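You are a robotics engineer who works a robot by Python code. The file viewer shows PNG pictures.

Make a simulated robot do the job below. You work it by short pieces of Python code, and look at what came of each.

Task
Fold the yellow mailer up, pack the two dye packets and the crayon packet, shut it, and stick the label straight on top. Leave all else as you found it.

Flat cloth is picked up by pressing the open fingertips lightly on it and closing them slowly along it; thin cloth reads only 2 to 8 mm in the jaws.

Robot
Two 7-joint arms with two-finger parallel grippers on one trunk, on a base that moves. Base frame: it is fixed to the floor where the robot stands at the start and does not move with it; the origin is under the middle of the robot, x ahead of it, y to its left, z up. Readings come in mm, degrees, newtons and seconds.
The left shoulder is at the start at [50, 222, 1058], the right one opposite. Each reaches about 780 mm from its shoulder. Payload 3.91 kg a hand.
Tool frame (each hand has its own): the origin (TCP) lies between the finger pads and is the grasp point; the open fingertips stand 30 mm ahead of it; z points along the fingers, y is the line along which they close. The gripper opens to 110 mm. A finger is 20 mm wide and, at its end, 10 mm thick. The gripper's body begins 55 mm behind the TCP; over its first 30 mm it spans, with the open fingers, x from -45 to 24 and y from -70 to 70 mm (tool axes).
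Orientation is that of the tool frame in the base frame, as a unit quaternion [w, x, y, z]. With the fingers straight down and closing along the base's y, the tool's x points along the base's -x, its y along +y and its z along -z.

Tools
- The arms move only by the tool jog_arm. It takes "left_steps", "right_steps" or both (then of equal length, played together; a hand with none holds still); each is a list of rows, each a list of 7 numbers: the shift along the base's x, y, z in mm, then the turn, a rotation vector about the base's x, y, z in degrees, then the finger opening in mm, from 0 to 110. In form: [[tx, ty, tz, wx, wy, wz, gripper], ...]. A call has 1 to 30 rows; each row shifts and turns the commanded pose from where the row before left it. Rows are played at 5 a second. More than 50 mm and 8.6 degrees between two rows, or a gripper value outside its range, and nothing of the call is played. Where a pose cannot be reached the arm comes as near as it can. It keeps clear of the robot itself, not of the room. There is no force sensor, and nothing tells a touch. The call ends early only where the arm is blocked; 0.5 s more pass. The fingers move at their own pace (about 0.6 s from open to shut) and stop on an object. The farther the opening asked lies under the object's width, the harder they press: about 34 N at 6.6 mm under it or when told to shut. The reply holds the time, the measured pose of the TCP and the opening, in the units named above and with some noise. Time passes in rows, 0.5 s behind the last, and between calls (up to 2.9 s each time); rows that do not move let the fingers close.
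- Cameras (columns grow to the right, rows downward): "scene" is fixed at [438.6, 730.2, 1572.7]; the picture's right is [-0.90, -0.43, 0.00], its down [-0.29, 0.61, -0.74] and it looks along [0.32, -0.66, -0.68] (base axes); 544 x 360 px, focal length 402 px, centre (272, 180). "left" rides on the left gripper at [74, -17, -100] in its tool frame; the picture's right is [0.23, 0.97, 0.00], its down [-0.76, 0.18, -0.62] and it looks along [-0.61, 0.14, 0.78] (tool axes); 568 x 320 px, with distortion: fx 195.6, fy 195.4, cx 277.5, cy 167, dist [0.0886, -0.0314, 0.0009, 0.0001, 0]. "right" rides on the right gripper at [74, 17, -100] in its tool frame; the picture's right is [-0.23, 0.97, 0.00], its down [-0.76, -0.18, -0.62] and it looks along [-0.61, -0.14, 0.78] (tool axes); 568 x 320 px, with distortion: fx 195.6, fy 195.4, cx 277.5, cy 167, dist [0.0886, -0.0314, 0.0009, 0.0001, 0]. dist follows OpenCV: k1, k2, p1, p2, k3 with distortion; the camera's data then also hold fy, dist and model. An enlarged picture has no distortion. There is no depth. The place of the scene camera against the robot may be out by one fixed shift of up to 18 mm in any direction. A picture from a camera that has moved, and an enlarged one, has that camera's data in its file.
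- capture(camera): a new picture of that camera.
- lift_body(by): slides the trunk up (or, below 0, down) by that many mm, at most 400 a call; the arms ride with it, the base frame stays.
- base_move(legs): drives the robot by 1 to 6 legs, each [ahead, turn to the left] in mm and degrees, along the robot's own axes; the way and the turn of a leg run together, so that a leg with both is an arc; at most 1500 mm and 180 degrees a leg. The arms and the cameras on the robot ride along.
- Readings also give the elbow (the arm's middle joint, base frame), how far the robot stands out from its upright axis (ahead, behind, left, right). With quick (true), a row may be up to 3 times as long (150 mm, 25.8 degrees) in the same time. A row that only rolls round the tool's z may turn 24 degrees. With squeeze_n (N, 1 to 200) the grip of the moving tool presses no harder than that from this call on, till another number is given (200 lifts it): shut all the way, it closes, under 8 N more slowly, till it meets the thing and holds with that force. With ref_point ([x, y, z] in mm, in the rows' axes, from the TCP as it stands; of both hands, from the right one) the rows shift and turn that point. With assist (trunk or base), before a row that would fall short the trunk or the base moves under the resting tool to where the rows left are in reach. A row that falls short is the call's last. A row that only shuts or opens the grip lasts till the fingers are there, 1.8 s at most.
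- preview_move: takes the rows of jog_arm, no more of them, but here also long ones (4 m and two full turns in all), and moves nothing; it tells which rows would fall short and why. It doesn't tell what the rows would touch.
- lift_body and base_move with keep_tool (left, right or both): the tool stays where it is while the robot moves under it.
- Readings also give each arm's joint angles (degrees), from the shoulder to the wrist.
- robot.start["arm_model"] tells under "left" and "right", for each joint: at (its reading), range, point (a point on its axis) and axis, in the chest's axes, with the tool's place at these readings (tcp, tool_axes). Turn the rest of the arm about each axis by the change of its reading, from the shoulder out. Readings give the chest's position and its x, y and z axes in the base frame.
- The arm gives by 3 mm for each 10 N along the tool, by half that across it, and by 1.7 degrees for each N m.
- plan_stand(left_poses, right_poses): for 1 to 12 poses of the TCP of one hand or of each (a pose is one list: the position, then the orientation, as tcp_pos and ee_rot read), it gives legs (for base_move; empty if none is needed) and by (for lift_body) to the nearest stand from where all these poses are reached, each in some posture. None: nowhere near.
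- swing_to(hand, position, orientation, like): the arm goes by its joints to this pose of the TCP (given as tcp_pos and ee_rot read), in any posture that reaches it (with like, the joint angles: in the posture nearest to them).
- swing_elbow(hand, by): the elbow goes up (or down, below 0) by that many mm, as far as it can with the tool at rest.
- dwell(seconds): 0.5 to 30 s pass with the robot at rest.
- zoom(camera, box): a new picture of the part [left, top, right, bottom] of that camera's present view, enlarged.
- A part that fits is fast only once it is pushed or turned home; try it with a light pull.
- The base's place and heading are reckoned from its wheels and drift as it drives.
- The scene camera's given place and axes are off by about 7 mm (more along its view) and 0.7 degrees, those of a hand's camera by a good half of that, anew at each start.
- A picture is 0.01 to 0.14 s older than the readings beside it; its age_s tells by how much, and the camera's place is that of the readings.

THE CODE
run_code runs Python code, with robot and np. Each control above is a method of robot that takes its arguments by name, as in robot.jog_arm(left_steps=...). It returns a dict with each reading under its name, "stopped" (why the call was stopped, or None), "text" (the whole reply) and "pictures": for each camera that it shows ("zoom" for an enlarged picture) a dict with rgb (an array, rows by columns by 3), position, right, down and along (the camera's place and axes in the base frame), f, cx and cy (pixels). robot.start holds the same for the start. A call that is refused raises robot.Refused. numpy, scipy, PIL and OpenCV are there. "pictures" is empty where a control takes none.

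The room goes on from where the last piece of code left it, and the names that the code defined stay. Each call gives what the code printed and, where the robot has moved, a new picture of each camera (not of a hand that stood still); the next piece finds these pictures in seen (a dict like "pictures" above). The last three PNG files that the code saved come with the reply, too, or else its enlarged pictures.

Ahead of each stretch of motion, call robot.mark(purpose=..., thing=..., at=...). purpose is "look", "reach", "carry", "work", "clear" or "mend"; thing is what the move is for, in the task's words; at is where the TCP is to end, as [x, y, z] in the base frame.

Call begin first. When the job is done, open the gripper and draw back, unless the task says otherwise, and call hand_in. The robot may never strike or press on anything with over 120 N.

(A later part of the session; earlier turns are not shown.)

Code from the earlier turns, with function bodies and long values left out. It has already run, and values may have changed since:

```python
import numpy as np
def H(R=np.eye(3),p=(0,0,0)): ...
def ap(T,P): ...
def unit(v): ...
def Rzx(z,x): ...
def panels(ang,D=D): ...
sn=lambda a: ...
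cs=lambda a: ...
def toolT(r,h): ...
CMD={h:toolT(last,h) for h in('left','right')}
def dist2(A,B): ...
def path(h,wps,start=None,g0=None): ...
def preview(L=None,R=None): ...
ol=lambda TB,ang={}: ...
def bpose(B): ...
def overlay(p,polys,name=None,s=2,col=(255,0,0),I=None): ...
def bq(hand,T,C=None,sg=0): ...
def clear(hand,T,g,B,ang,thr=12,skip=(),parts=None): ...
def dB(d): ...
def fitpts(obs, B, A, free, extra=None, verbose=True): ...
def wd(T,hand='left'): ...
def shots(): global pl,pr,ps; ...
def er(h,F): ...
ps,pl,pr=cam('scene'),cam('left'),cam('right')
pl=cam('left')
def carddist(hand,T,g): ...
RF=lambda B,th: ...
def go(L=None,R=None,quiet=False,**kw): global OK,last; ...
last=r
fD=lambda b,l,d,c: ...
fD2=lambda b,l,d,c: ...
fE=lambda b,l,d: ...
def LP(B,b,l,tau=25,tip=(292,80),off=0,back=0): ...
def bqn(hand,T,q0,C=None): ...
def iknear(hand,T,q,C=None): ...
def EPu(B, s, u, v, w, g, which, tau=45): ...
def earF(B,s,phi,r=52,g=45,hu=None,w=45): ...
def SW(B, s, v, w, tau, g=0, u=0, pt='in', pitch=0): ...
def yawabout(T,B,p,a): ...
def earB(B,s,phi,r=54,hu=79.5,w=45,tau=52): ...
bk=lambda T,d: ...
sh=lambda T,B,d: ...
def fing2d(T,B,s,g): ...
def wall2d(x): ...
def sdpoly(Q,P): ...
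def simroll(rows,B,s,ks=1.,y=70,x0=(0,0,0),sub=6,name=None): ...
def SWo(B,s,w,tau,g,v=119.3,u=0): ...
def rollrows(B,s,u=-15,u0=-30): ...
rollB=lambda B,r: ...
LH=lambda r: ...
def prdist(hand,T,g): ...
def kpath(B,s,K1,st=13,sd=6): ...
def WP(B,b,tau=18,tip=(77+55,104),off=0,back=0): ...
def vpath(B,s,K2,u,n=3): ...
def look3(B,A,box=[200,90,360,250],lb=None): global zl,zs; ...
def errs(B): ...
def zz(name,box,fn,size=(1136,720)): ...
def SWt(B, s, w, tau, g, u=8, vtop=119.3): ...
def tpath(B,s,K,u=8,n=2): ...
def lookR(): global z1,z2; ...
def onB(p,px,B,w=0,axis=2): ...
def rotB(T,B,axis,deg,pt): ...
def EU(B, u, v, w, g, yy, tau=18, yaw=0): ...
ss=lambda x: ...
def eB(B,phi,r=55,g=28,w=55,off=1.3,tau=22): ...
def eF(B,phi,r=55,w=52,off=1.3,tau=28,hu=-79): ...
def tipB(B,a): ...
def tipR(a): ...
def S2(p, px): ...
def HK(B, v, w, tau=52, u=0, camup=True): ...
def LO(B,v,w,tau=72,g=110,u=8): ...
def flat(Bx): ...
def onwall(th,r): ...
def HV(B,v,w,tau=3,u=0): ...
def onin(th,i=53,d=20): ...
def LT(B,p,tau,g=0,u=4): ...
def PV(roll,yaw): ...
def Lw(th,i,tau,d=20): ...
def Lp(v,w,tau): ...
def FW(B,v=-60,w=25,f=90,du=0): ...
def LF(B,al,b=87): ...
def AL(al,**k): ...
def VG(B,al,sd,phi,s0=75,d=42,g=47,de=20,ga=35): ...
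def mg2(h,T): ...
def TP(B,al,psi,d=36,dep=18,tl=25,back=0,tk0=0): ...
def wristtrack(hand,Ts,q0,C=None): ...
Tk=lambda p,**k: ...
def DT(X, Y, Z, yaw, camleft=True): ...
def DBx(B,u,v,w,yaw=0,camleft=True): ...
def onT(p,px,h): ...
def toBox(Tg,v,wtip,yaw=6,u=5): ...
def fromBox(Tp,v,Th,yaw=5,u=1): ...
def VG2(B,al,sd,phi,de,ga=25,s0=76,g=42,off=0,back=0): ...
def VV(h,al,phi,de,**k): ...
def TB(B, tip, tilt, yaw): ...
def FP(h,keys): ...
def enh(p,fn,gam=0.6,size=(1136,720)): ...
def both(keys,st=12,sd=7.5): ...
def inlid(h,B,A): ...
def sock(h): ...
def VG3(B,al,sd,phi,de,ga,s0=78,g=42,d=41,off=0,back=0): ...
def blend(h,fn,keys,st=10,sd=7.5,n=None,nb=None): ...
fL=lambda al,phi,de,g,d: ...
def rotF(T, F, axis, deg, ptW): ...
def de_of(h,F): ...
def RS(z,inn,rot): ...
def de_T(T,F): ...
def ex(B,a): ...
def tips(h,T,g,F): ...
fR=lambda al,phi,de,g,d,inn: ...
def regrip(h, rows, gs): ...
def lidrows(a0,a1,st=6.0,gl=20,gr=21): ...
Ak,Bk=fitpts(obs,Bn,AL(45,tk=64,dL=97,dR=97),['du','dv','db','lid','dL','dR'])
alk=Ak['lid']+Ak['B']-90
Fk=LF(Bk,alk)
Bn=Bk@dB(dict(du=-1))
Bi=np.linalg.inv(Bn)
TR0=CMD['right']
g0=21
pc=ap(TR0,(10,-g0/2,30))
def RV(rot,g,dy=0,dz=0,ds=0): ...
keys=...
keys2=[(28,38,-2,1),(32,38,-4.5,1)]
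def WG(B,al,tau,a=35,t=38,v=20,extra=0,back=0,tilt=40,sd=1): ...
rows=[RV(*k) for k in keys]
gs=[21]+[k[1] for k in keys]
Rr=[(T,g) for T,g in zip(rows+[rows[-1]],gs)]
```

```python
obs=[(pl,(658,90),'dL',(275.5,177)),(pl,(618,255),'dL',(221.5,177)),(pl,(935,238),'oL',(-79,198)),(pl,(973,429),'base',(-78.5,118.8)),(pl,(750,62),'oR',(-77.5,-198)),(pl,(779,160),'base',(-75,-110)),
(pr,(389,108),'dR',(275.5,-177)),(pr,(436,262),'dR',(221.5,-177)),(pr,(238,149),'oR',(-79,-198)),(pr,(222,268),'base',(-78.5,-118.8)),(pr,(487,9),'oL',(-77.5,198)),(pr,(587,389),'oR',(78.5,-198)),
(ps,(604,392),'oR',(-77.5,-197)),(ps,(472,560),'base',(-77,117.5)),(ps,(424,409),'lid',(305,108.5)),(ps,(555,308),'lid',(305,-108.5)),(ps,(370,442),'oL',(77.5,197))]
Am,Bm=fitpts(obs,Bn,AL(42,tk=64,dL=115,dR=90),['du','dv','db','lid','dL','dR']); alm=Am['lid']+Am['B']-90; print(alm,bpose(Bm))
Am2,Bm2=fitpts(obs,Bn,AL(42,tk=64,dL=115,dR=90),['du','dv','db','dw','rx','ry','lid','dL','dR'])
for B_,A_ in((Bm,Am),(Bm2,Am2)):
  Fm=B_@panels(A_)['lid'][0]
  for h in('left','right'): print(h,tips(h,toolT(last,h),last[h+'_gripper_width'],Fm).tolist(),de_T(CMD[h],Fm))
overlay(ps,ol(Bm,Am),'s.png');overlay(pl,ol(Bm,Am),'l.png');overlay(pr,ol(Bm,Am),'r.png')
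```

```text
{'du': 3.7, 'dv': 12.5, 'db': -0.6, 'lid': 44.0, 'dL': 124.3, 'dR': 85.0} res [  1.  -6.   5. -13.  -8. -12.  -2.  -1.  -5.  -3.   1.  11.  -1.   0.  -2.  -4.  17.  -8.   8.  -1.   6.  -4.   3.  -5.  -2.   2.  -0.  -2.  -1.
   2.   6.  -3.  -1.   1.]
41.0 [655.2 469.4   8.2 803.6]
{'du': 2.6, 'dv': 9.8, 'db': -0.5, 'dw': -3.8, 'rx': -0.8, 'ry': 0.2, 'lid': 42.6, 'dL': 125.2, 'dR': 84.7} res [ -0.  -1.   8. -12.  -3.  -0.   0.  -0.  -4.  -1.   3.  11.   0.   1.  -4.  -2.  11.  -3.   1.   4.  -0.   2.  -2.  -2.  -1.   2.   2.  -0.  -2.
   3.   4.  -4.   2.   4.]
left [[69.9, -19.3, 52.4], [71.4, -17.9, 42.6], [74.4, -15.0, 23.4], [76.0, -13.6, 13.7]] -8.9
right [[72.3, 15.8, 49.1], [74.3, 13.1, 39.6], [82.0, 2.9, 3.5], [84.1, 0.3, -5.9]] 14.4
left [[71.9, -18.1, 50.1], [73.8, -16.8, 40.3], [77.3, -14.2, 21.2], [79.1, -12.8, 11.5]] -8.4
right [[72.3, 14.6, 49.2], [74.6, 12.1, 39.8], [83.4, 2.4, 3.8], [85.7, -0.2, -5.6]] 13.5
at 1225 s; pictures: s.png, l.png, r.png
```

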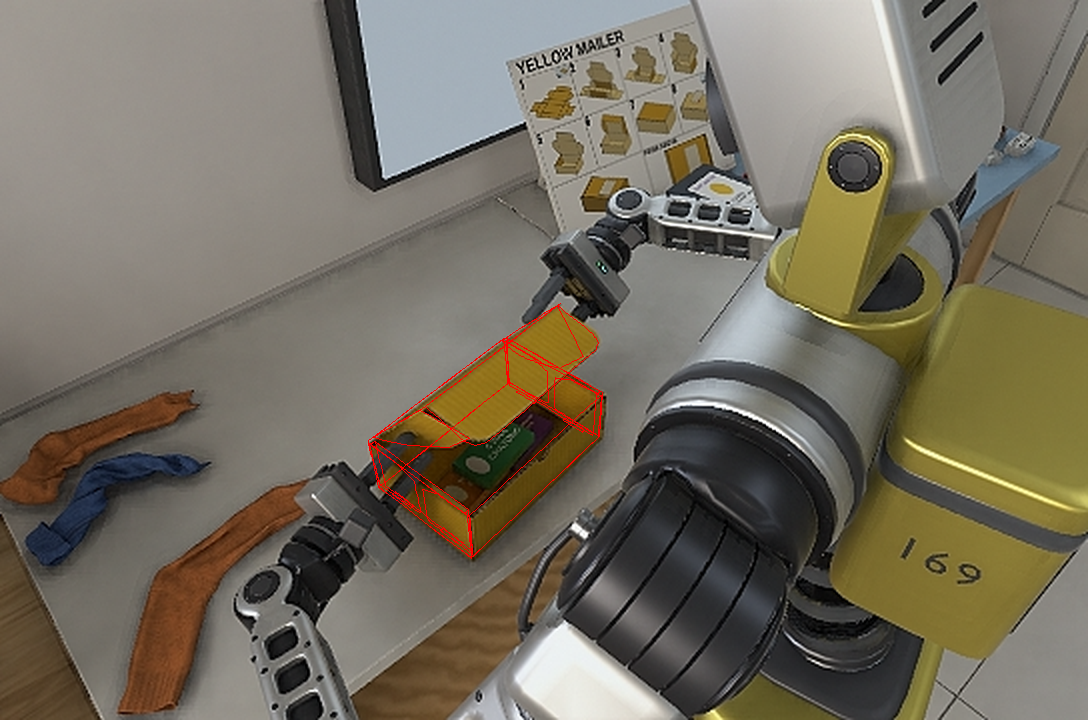

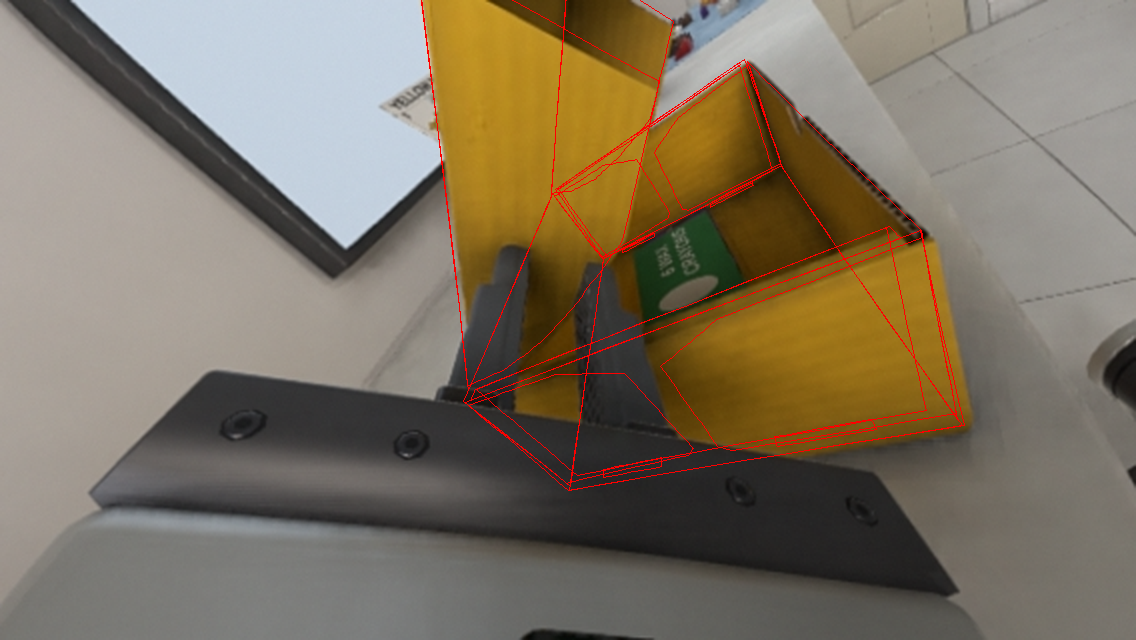

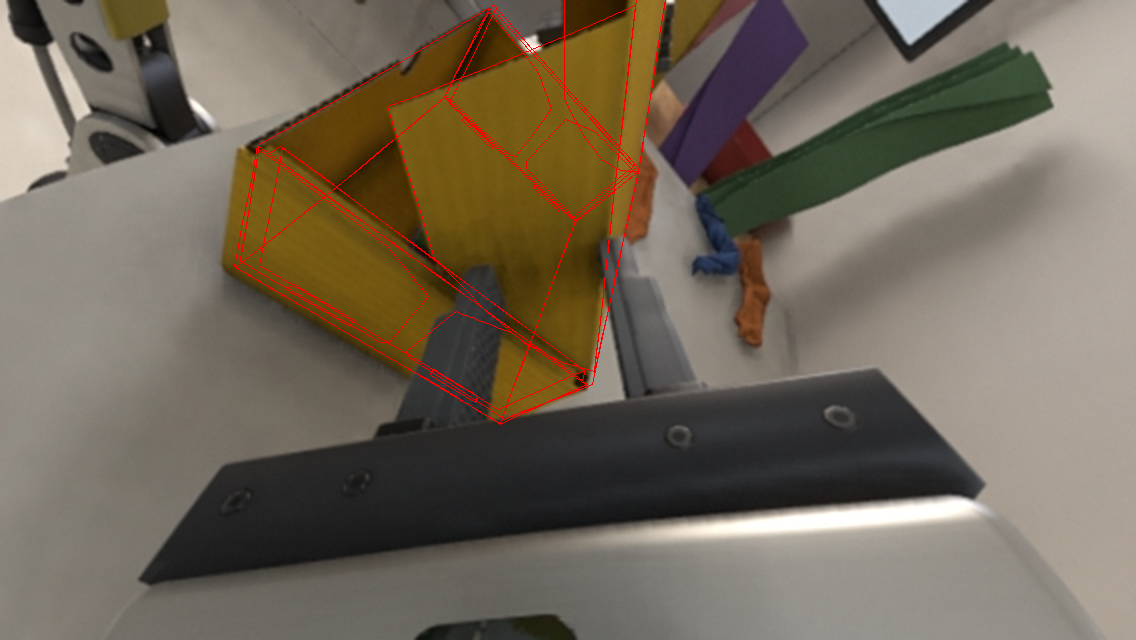

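```python
Bn=Bm@dB(dict(du=-0.5,dv=-1)); Bi=np.linalg.inv(Bn); alm=40.5; Fm=LF(Bn,alm)
TR0=CMD['right']; pcR=ap(toolT(last,'right'),(10,38.3/2+4,30)); pcC=ap(TR0,(10,38/2+4,30))
for rot in(10,20,30,36):
    T=rotF(TR0,Fm,0,rot,pcC); print(rot,de_T(T,Fm),(Bi@T)[:3,2].round(2),bq('right',T,sg=-1),round(wd(T,'right')),round(carddist('right',T,38)))
for a2 in(50,60,70):
    T=LF(Bn,a2)@np.linalg.inv(Fm)@rotF(TR0,Fm,0,30,pcC); print(a2,(Bi@T)[:3,2].round(2),bq('right',T,sg=-1),clear('right',T,38,Bn,AL(a2,tk=64,dL=90,dR=90),12,skip=('dR','lid')))
```

```text
10 24.3 [-0.2  0.9 -0.4] (25, [35, 61, -56, 87, 138, -69, 28]) 451 205
20 34.3 [-0.3  0.8 -0.5] (32, [44, 59, -60, 85, 131, -77, 32]) 460 203
30 44.3 [-0.4  0.7 -0.6] (30, [61, 57, -80, 82, 133, -79, 31]) 470 208
36 50.3 [-0.5  0.6 -0.6] (26, [74, 54, -97, 80, 138, -79, 28]) 476 214
50 [-0.3  0.7 -0.6] (27, [72, 62, -97, 90, 137, -66, 22]) []
60 [-0.2  0.7 -0.7] (32, [70, 66, -97, 97, 131, -56, 19]) []
70 [-0.1  0.7 -0.7] (26, [87, 67, -120, 104, 137, -41, 8]) []
at 1225 s; pictures: none, as the robot has not moved
```

```python
Rr=[(sh(rotF(TR0,Fm,0,r,pcC),Fm,[0,0,0.03*r]),38) for r in(6,12,18,24,30)]
TL0=CMD['left']; Lr=[(TL0,20)]*4+[(sh(TL0,Fm,[0,y,z]),20) for y,z in((4,2),(11,4),(21,4),(36,4))]
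robot.mark(purpose='work',thing='lid of the yellow mailer',at=Rr[-1][0][:3,3].round().tolist())
go(Lr,Rr); print(er('left',Fm),er('right',Fm))
shots(); Am=AL(alm,tk=64,dL=90,dR=90)
overlay(ps,ol(Bn,Am),'s.png');overlay(pl,ol(Bn,Am),'l.png');overlay(pr,ol(Bn,Am),'r.png')
```

```text
left tcp [830.6 338.5 905.7] err [-0.6  0.9 -0.4] rot err [-0.2 -0.  -0. ] grip 20.0 q [19.3, 33.4, -38.5, 77.8, 138.2, -65.5, 24.7]
right tcp [785.3  38.5 940.9] err [ 1.1 -1.7  2.4] rot err [-0.2 -0.3 -0.3] grip 37.9 q [34.2, 45.6, -34.0, 81.7, 108.8, -97.2, 41.6]
t 1227.4 chest [409.3, 302.7, 1215.8] stopped None
(array([0.3, 0.8, 0.9]), array([ 0.1, -0.1,  0.1]), 20.0) (array([ 0.9, -1.4, -2.6]), array([-0.1, -0.3,  0.2]), 37.9)
at 1227 s; pictures: scene, right, left, s.png, l.png, r.png
```

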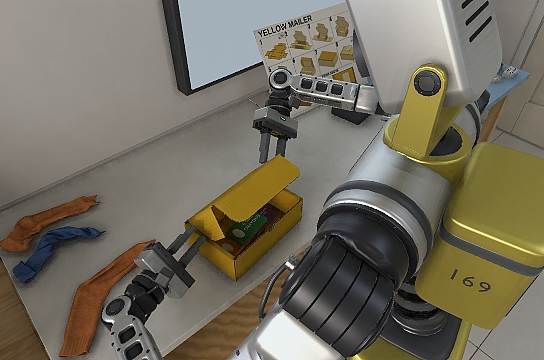

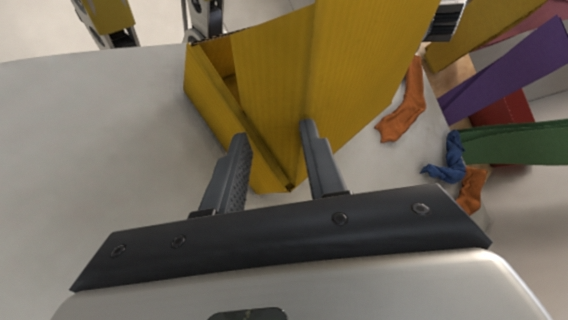

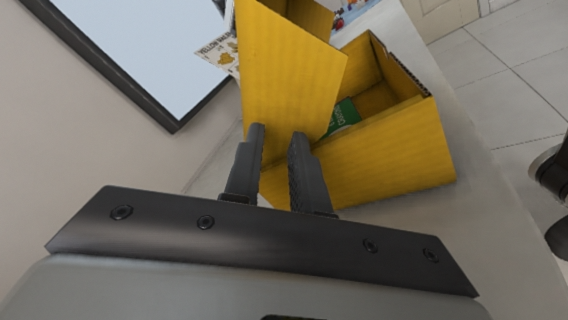

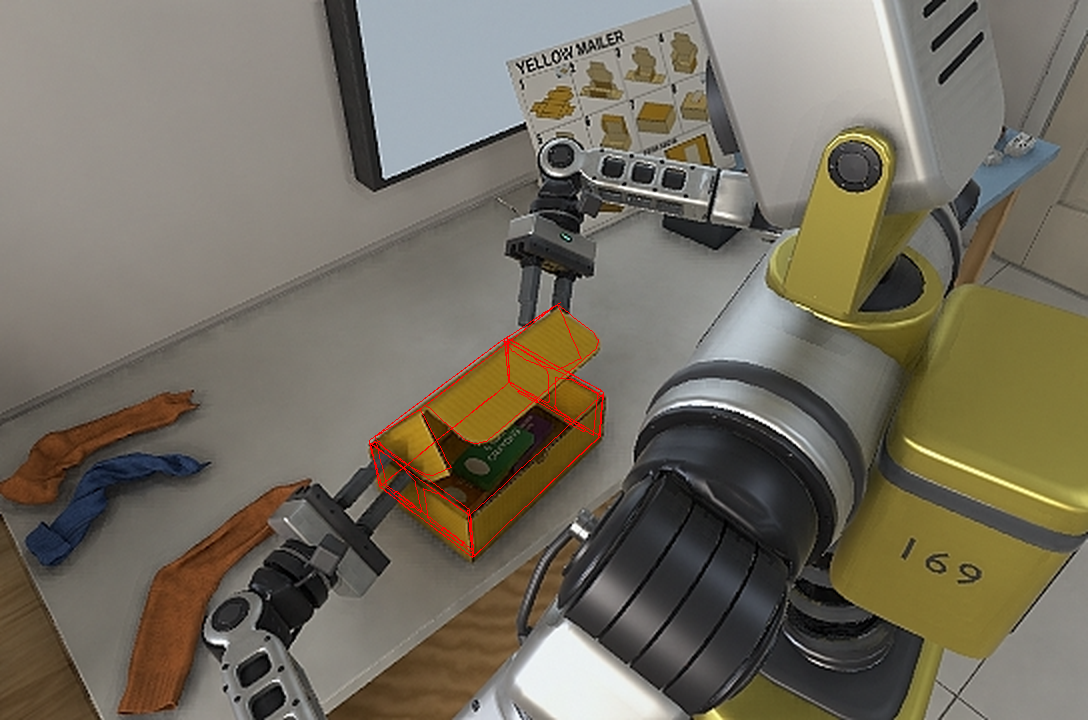

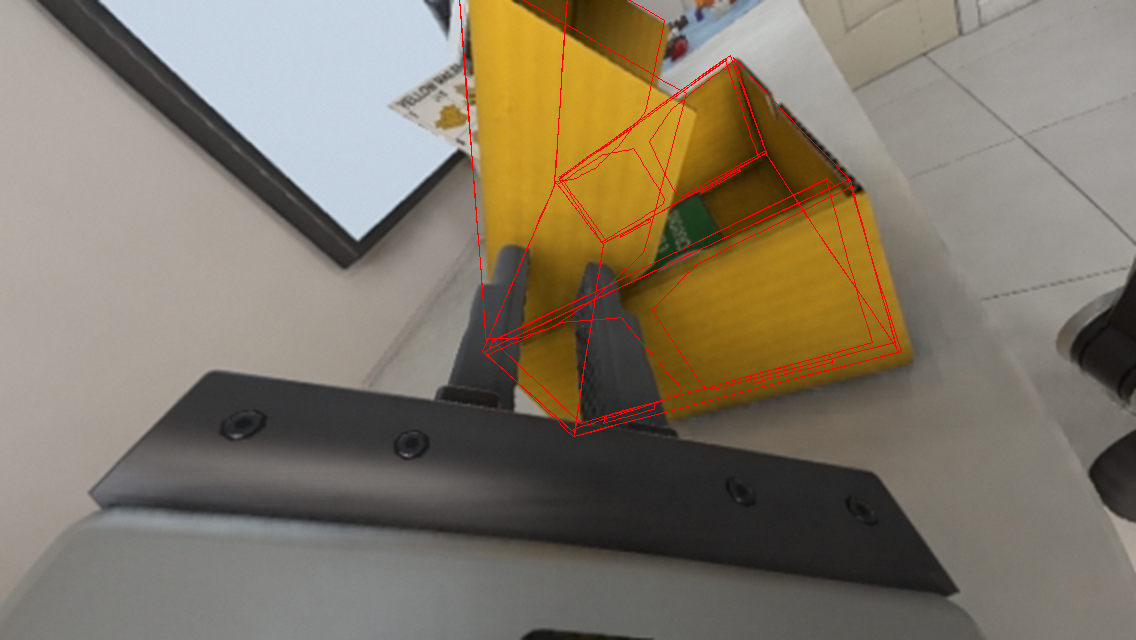

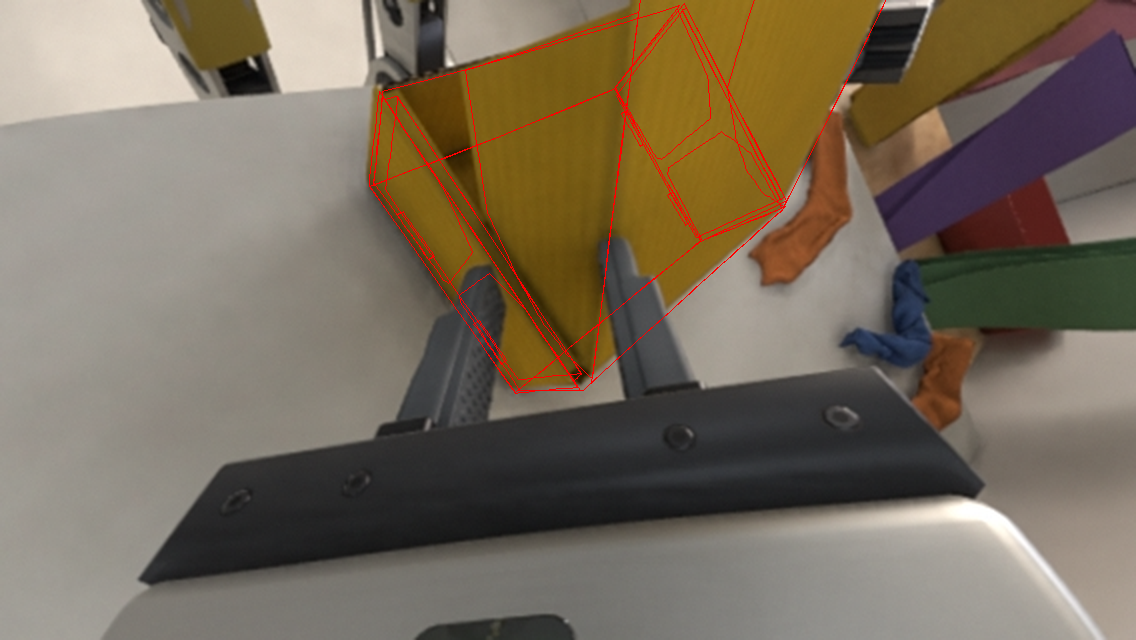

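```python
shots(); zz('right',[215,80,345,205],'z.png'); zz('left',[235,90,365,190],'z2.png'); zz('scene',[175,145,315,285],'z3.png')
```

```text
at 1227 s; pictures: z.png, z2.png, z3.png
```

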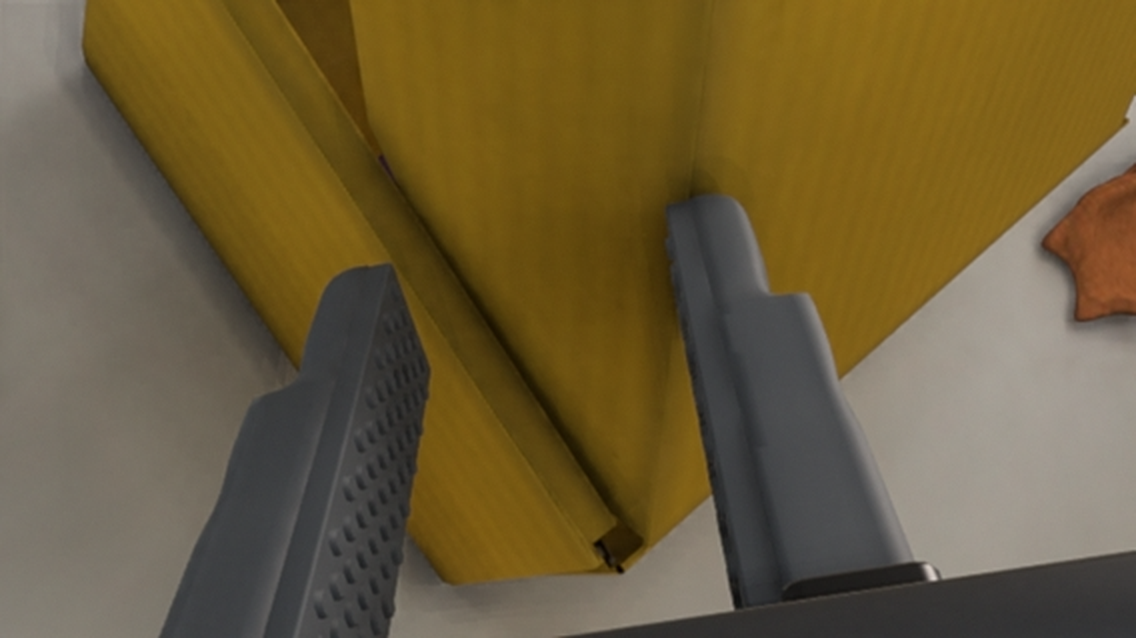

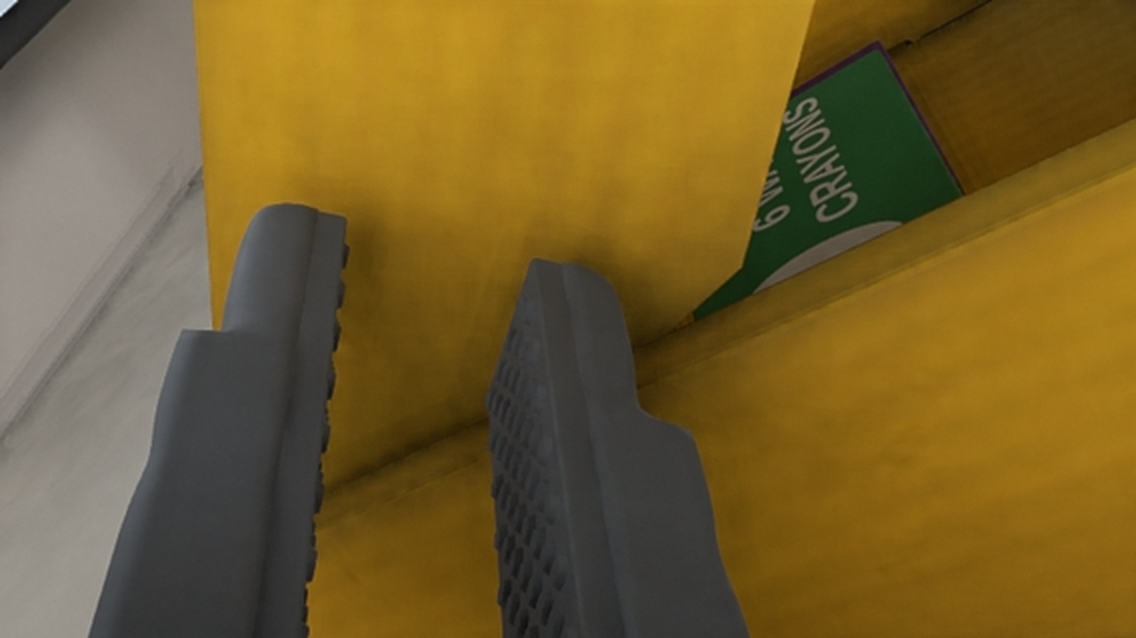

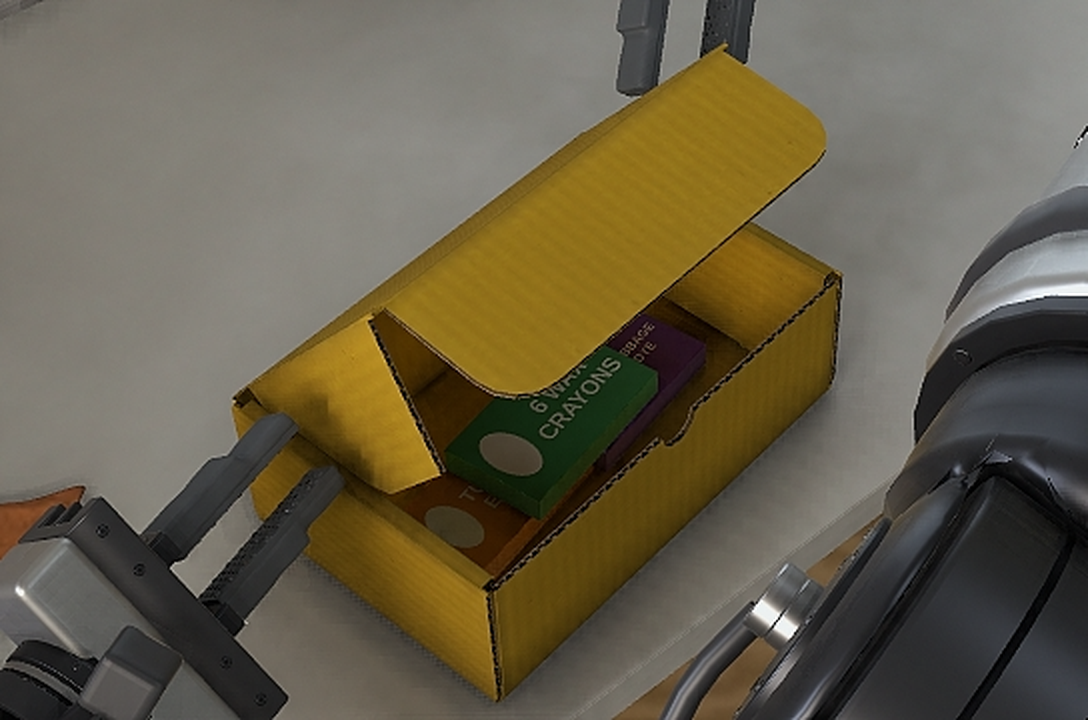

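```python
alm=42; Am=AL(alm,tk=64,dL=90,dR=90); TI=78
Ta,ga_=WG(Bn,alm,64,v=122,tilt=TI,extra=10,back=7); Tb,_=WG(Bn,alm,64,v=60,tilt=TI,extra=10,back=7); ga_=round(ga_)
L=path('left',[(Ta,ga_,22,8.3),(Tb,ga_,24)])
print(len(L),[round(g) for T,g in L])
for T,g in L: print(ap(Bi@T,(0,0,30)).round(),clear('left',T,g,Bn,Am,10))
preview(L)
```

```text
11 [27, 33, 40, 46, 53, 60, 66, 73, 73, 73, 73]
[ 10. 127. 115.] []
[  6. 126. 125.] []
[  2. 125. 135.] []
[ -2. 124. 146.] []
[ -7. 123. 156.] []
[-11. 122. 167.] []
[-16. 121. 178.] []
[-21. 120. 189.] []
[-21.  99. 189.] [('f+', 'tk', 10), ('f-', 'lid', 10)]
[-21.  79. 189.] [('f+', 'tk', 10), ('f-', 'lid', 10)]
[-21.  58. 189.] [('f+', 'tk', 10), ('f-', 'lid', 10)]
preview 11 rows: every row is in reach
at 1227 s; pictures: scene
```

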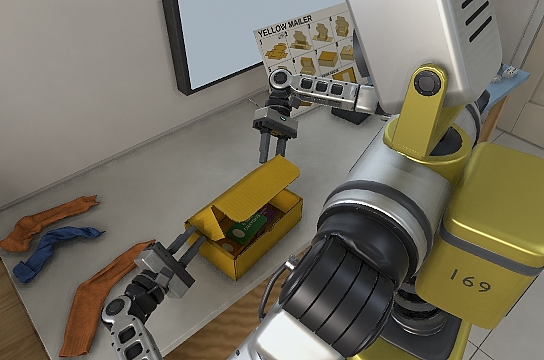

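```python
robot.mark(purpose='reach',thing='tuck flap of the yellow mailer',at=Tb[:3,3].round().tolist())
go(L); print(er('left',Fm),er('right',Fm))
shots()
overlay(ps,ol(Bn,Am),'s.png');overlay(pl,ol(Bn,Am),'l.png');overlay(pr,ol(Bn,Am),'r.png')
```

```text
left tcp [784.7 276.2 996.2] err [-1.7  0.1 -1. ] rot err [ 0.  -0.1  0.1] grip 72.8 q [43.4, 43.0, -63.3, 100.9, 133.1, -50.4, 112.2]
right tcp [785.2  38.8 940.6] err [ 1.  -1.4  2.1] rot err [-0.2 -0.3 -0.3] grip 37.9 q [34.1, 45.5, -34.0, 81.6, 108.7, -97.1, 41.4]
t 1230.0 chest [408.5, 302.7, 1216.1] stopped None
(array([ 0.3, -0.4,  1.9]), array([ 0. , -0.1, -0.1]), 72.8) (array([ 0.7, -1.1, -2.3]), array([-0.1, -0.3,  0.2]), 37.9)
at 1230 s; pictures: scene, left, s.png, l.png, r.png
```

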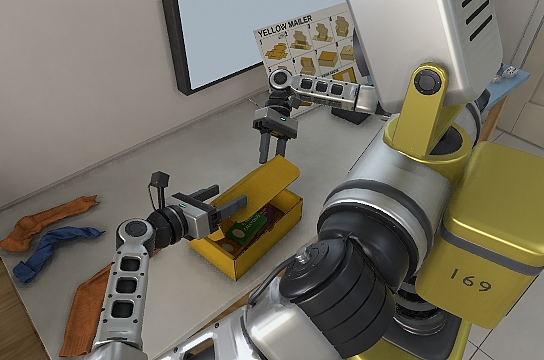

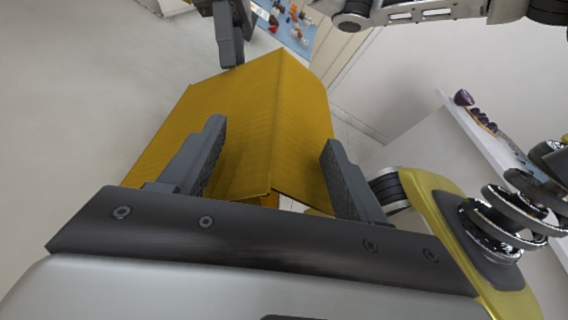

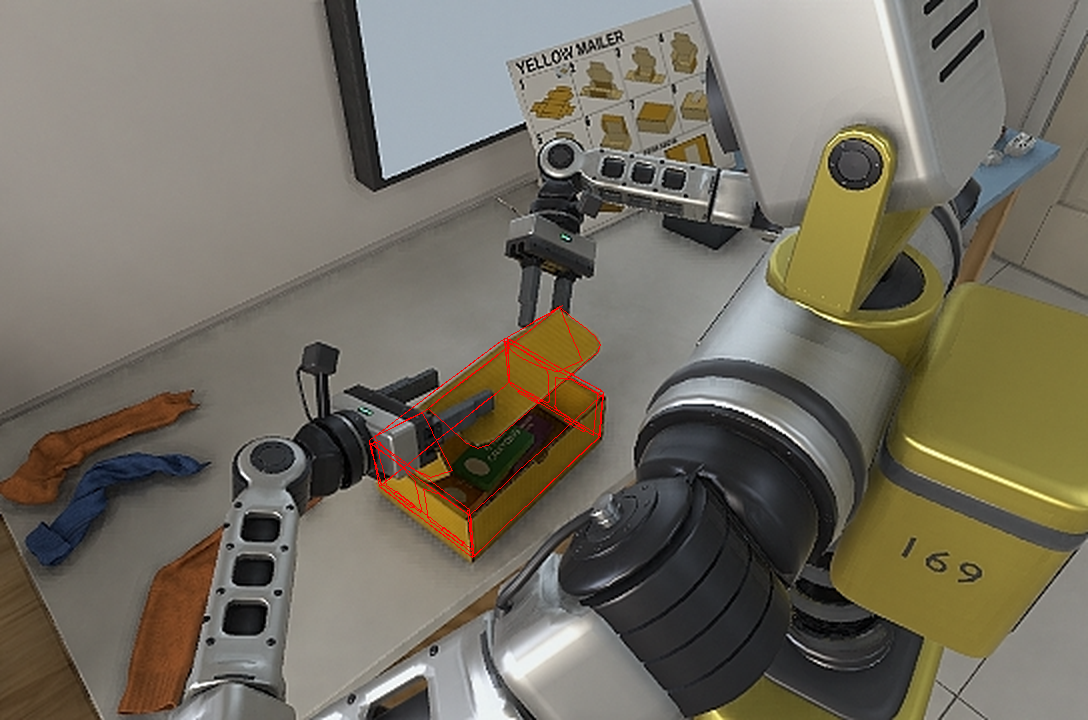

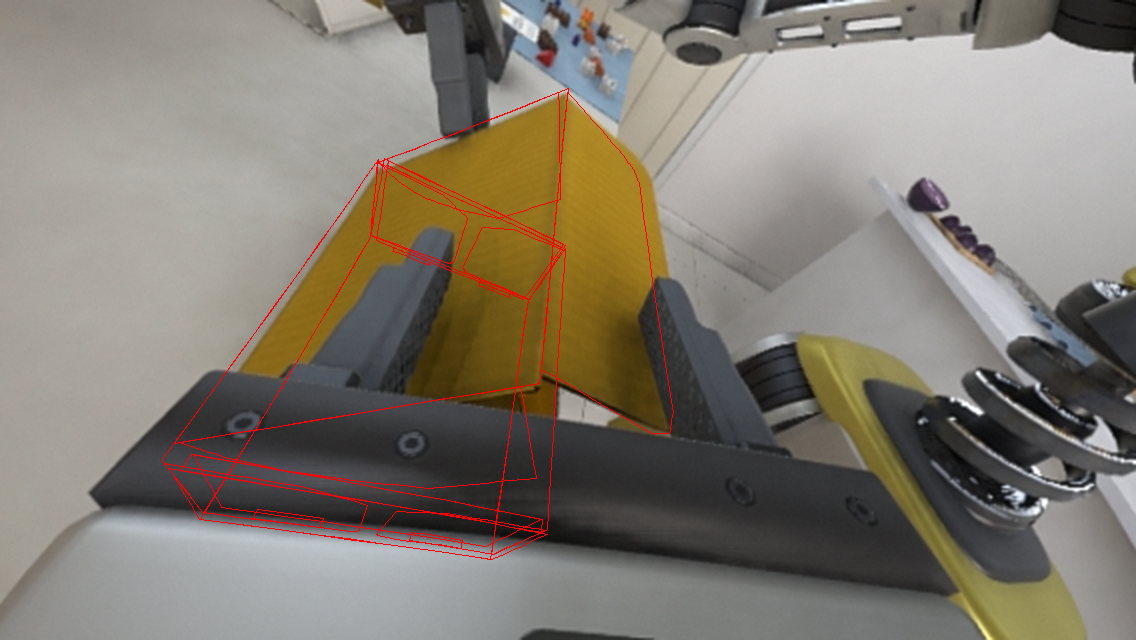

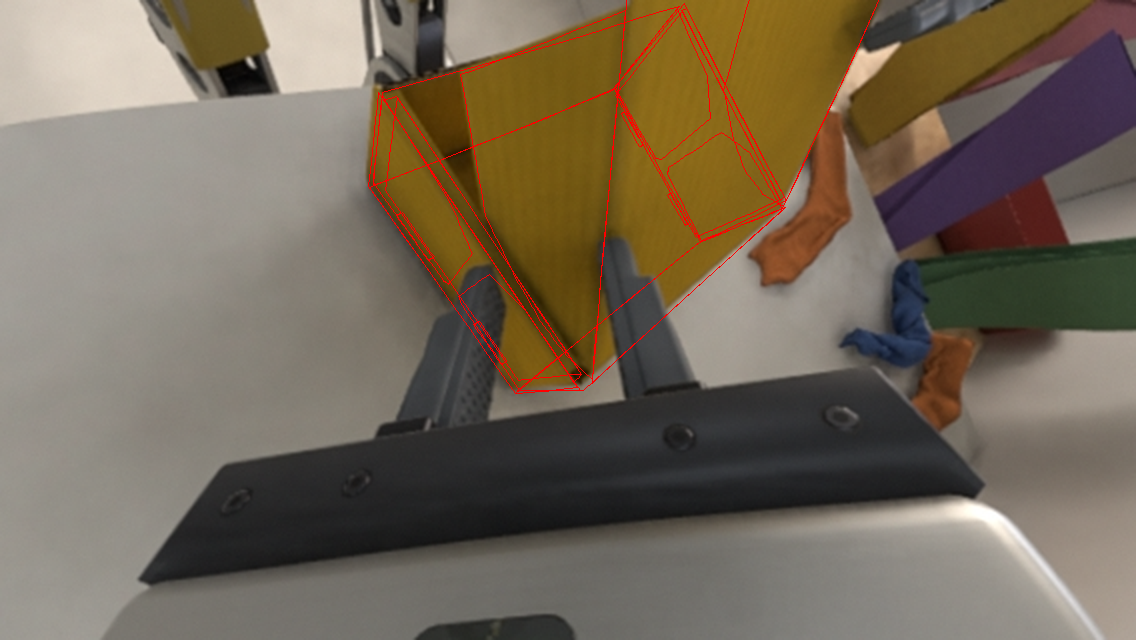

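```python
KW=[(42,58,4,2),(43,59,0,-1),(45,68,0,-2),(47,77,0,-2),(49,86,0,-2),(51,95,0,-2),(53,104,0,-2),(55,113,0,-2)]
W=[WG(Bn,al,tau,v=60,tilt=TI,extra=e,back=b) for al,tau,e,b in KW]
gs=[73,73]+[round(float(g),1) for T,g in W[1:]]; gs[1]=70
L=[(T,g) for (T,_),g in zip(W+[W[-1]],gs)]; print(gs,[round(dist2(a[0],b[0])[1],1) for a,b in zip(L[:-1],L[1:])])
robot.mark(purpose='work',thing='tuck flap of the yellow mailer',at=L[-1][0][:3,3].round().tolist())
go(L); F1=LF(Bn,55); print(er('left',F1),er('right',Fm))
shots(); A_=AL(55,tk=113,dL=90,dR=90)
overlay(ps,ol(Bn,A_),'s.png');overlay(pl,ol(Bn,A_),'l.png');overlay(pr,ol(Bn,A_),'r.png')
```

```text
[73, 70, 64.8, 62.0, 58.8, 55.2, 51.3, 47.1, 42.5] [np.float64(1.5), np.float64(6.7), np.float64(6.8), np.float64(6.8), np.float64(6.8), np.float64(6.9), np.float64(7.0), np.float64(0.0)]
left tcp [768.8 280.7 952.2] err [-0.4  0.2  0.7] rot err [ 0.2  0.  -0.2] grip 42.9 q [28.6, 43.4, -55.9, 104.7, 125.0, -43.3, 71.3]
right tcp [784.7  39.2 937.4] err [ 0.5 -1.  -1.1] rot err [-0.3 -0.1 -0.2] grip 37.9 q [34.0, 45.6, -34.0, 82.0, 108.7, -97.0, 41.7]
t 1233.0 chest [409.6, 302.3, 1214.3] stopped None
(array([ 0.8,  0.1, -0.3]), array([-0.3,  0. ,  0.1]), 42.9) (array([-1.3, -0.8,  0.2]), array([ 0.1, -0.2,  0.3]), 37.9)
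at 1233 s; pictures: scene, left, s.png, l.png, r.png
```

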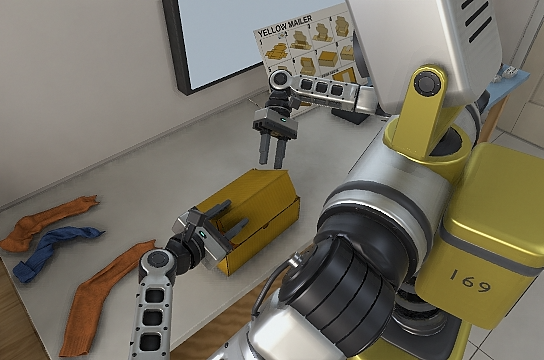

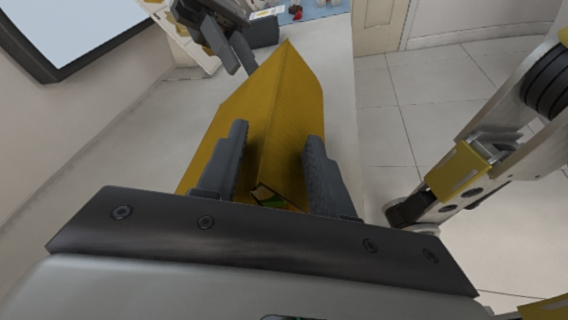

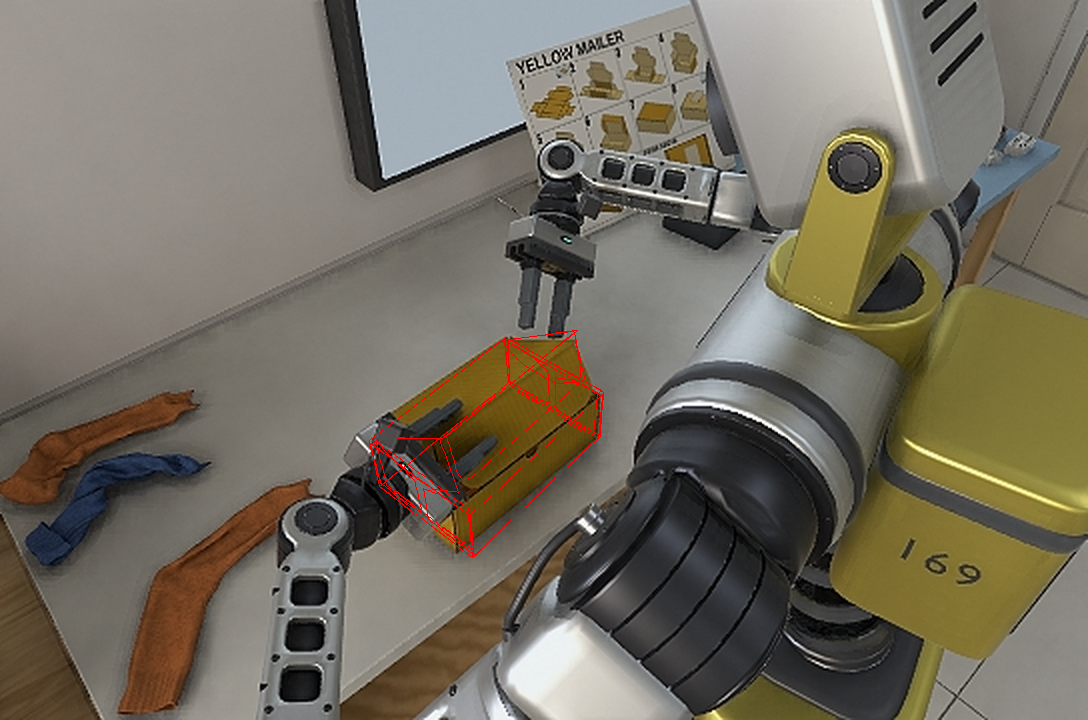

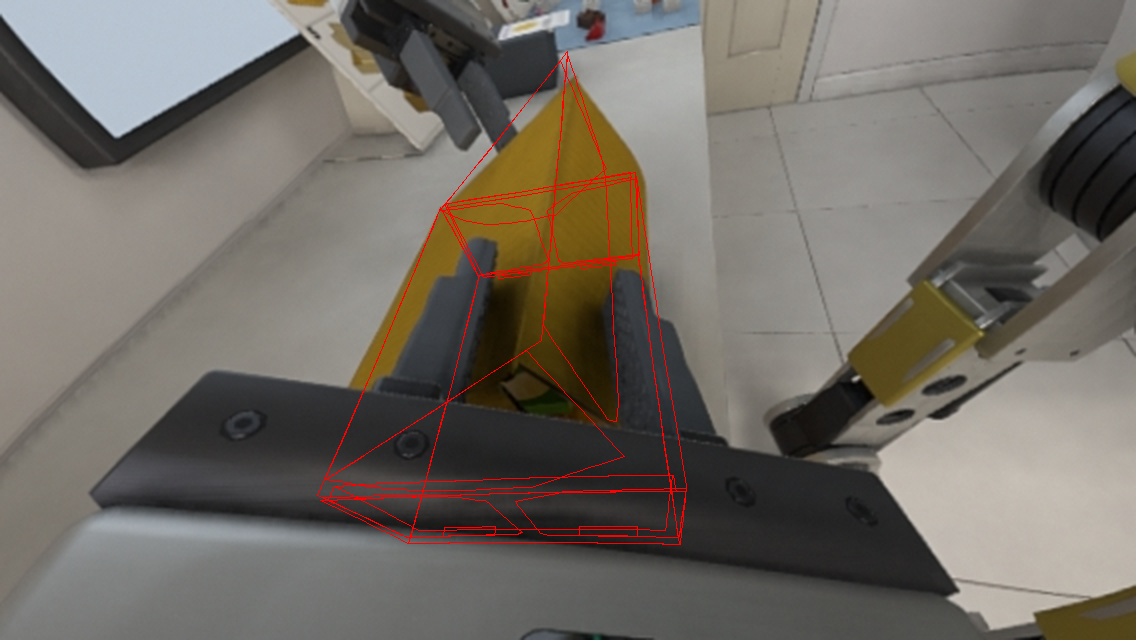

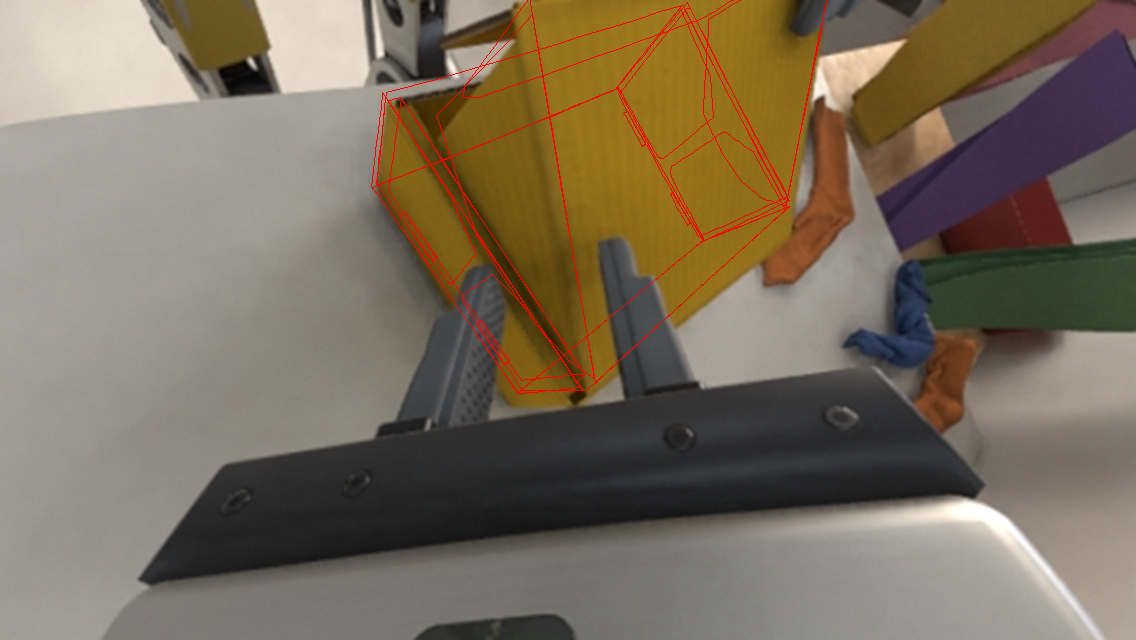

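```python
shots(); pzs=zz('scene',[175,145,315,285],'z3.png'); pzr=zz('right',[170,0,300,100],'z.png'); pzl=zz('left',[225,20,365,230],'z2.png')
```

```text
at 1233 s; pictures: z3.png, z.png, z2.png
```

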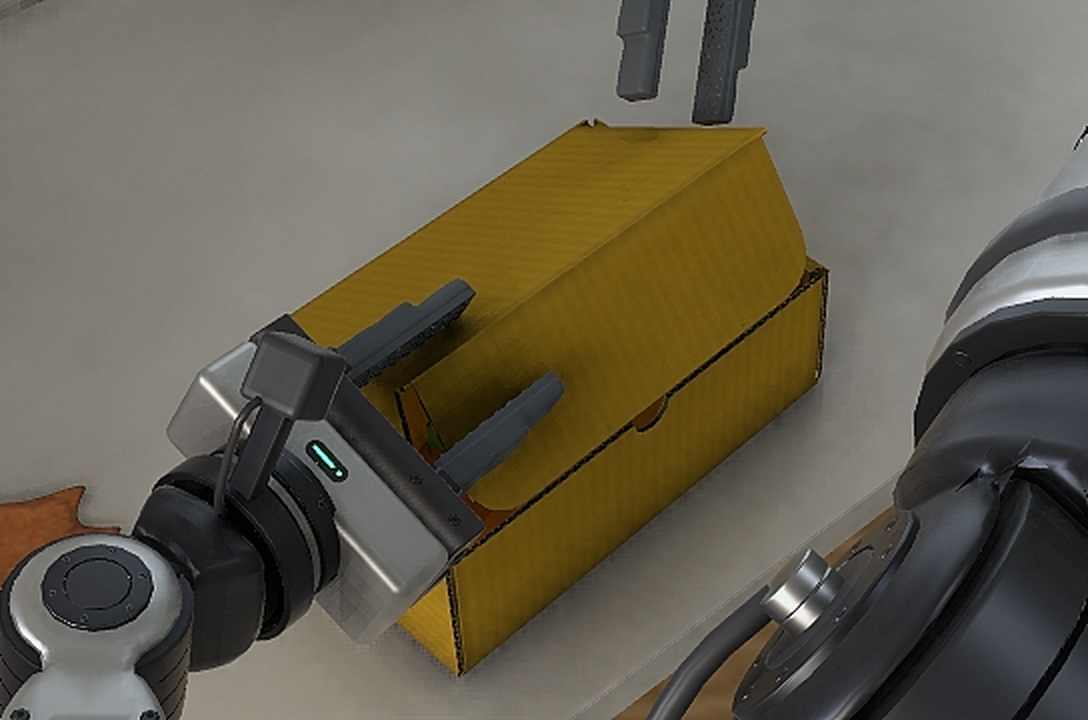

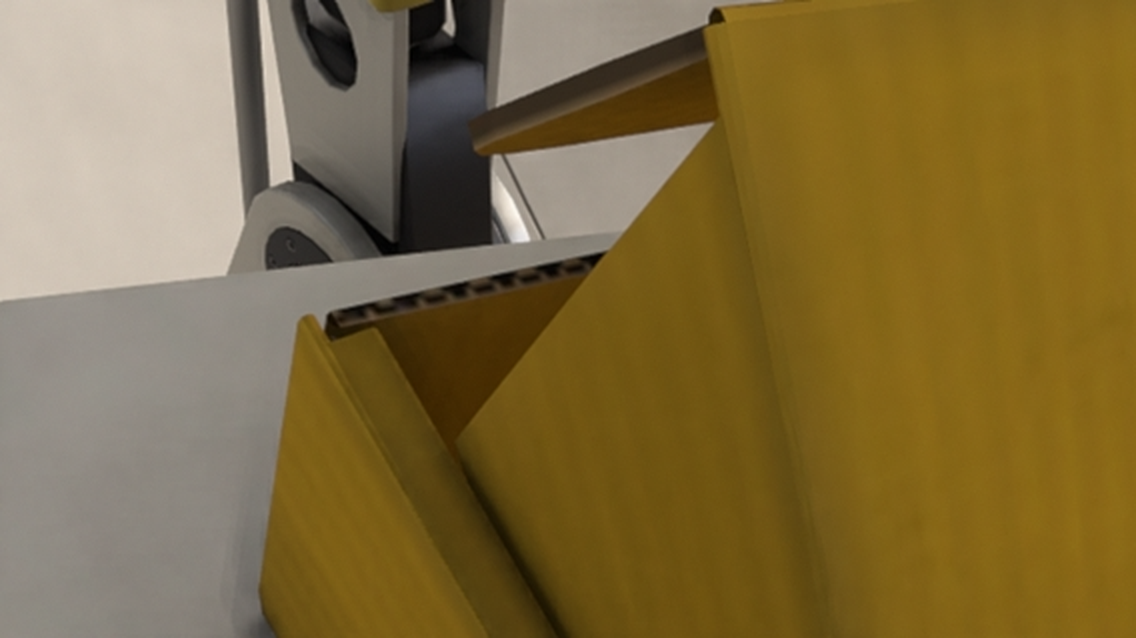

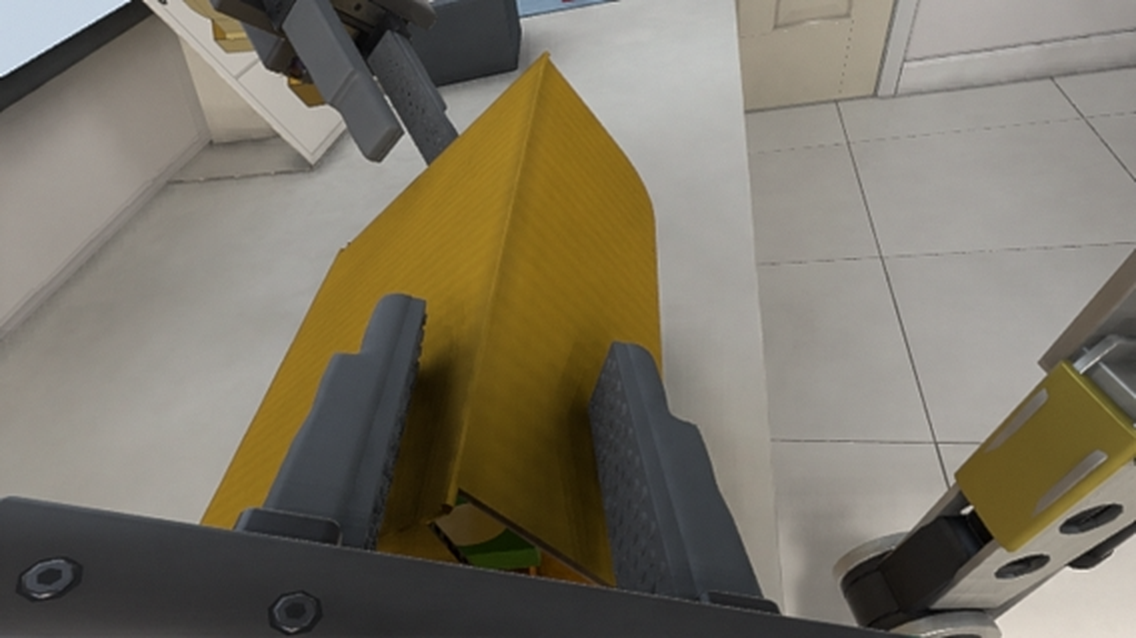

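```python
def hv(p,px,W=1136):   # px in the saved enlarged picture -> 2x px
    s=min(1136/p['rgb'].shape[1],720/p['rgb'].shape[0]); return (px[0]/s*2,px[1]/s*2)
obs=[(pzs,hv(pzs,(827,270)),'F',(-154.5,-115)),(pzs,hv(pzs,(460,677)),'base',(-78,118)),(pzs,hv(pzs,(818,380)),'base',(-78,-118)),(pzs,hv(pzs,(766,130)),'lid',(305,-108.5)),(pzs,hv(pzs,(401,390)),'lid',(305,108.5)),(pzs,hv(pzs,(586,121)),'oR',(77.5,-198)),
(pzs,hv(pzs,(805,245)),'tk',(359,-103.5)),(pzs,hv(pzs,(514,510)),'tk',(375,88)),(pzs,hv(pzs,(472,492)),'tk',(359,103.5)),
(pzr,hv(pzr,(303,318)),'oR',(-78,-198)),(pzr,hv(pzr,(260,592)),'base',(-78,-118)),(pzr,hv(pzr,(706,28)),'lid',(305,-108.5)),(pzr,hv(pzr,(457,440)),'dR',(275.5,-177)),
(pzl,hv(pzl,(547,55)),'lid',(305,-108.5)),(pzl,hv(pzl,(452,508)),'lid',(305,108.5)),(pzl,hv(pzl,(346,246)),'oR',(77.5,-198)),(pzl,hv(pzl,(645,186)),'tk',(359,-103.5))]
An,B_=fitpts(obs,Bn,AL(60,tk=95,dL=90,dR=90),['du','dv','db','lid','tk']); aln=An['lid']+An['B']-90; print(aln,bpose(B_))
An2,B_2=fitpts(obs,Bn,AL(60,tk=95,dL=90,dR=90),['du','dv','db','dw','lid','tk'])
for Bx,Ax in((B_,An),(B_2,An2)):
    P=panels(Ax); print('tuck tip',ap(P['tk'][0],(375,0,0)).round(1),'corner',ap(P['tk'][0],(305,0,0)).round(1),'wall top',ap(P['F'][0],(-154.5,0,0)).round(1))
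    TLm=toolT(last,'left'); g=last['left_gripper_width']
    print('rear',(ap(np.linalg.inv(Bx@P['lid'][0])@TLm,(-10,-g/2,30))-[305,0,0]).round(1),'front',(ap(np.linalg.inv(Bx@P['tk'][0])@TLm,(-10,g/2,30))-[305,0,0]).round(1))
overlay(pzs,ol(B_,An),'z3.png');overlay(pzr,ol(B_,An),'z.png');overlay(pzl,ol(B_,An),'z2.png')
```

```text
{'du': 10.1, 'dv': -1.3, 'db': -3.7, 'lid': 62.5, 'tk': 87.0} res [ -5.   2.   4.  -4.   2.  -2.   5.  -1.   3.   3.   7.  -5.   2.  -8.   1.  -3.  -2.   4.  26. -18.   8.   4. -11.   3.  16. -11.   2.  -4.   1.
  -1.  -3.  -8. -17. -30.]
59.5 [665.  468.5   4.5 803.6]
{'du': 9.3, 'dv': -1.7, 'db': -3.7, 'dw': -2.8, 'lid': 61.6, 'tk': 88.0} res [ -4.   7.   7.  -0.   3.   2.   5.  -0.   3.   3.   9.  -0.   2.  -8.   1.  -3.  -2.   4.  18.  -8.   3.   9. -14.  15.   9. -13.   1.  -3.  -0.
  -1.   1.  -4. -18. -28.]
tuck tip [-86.3   0.   95.9] corner [-47.7   0.  154.3] wall top [-78.4   0.   77.5]
rear [-24.3  59.8  -2.4] front [32.8 57.5  1.7]
tuck tip [-85.    0.   97.8] corner [-46.5   0.  156.3] wall top [-78.4   0.   77.5]
rear [-23.5  60.2  -3.2] front [32.4 58.   0.9]
at 1233 s; pictures: z3.png, z.png, z2.png
```

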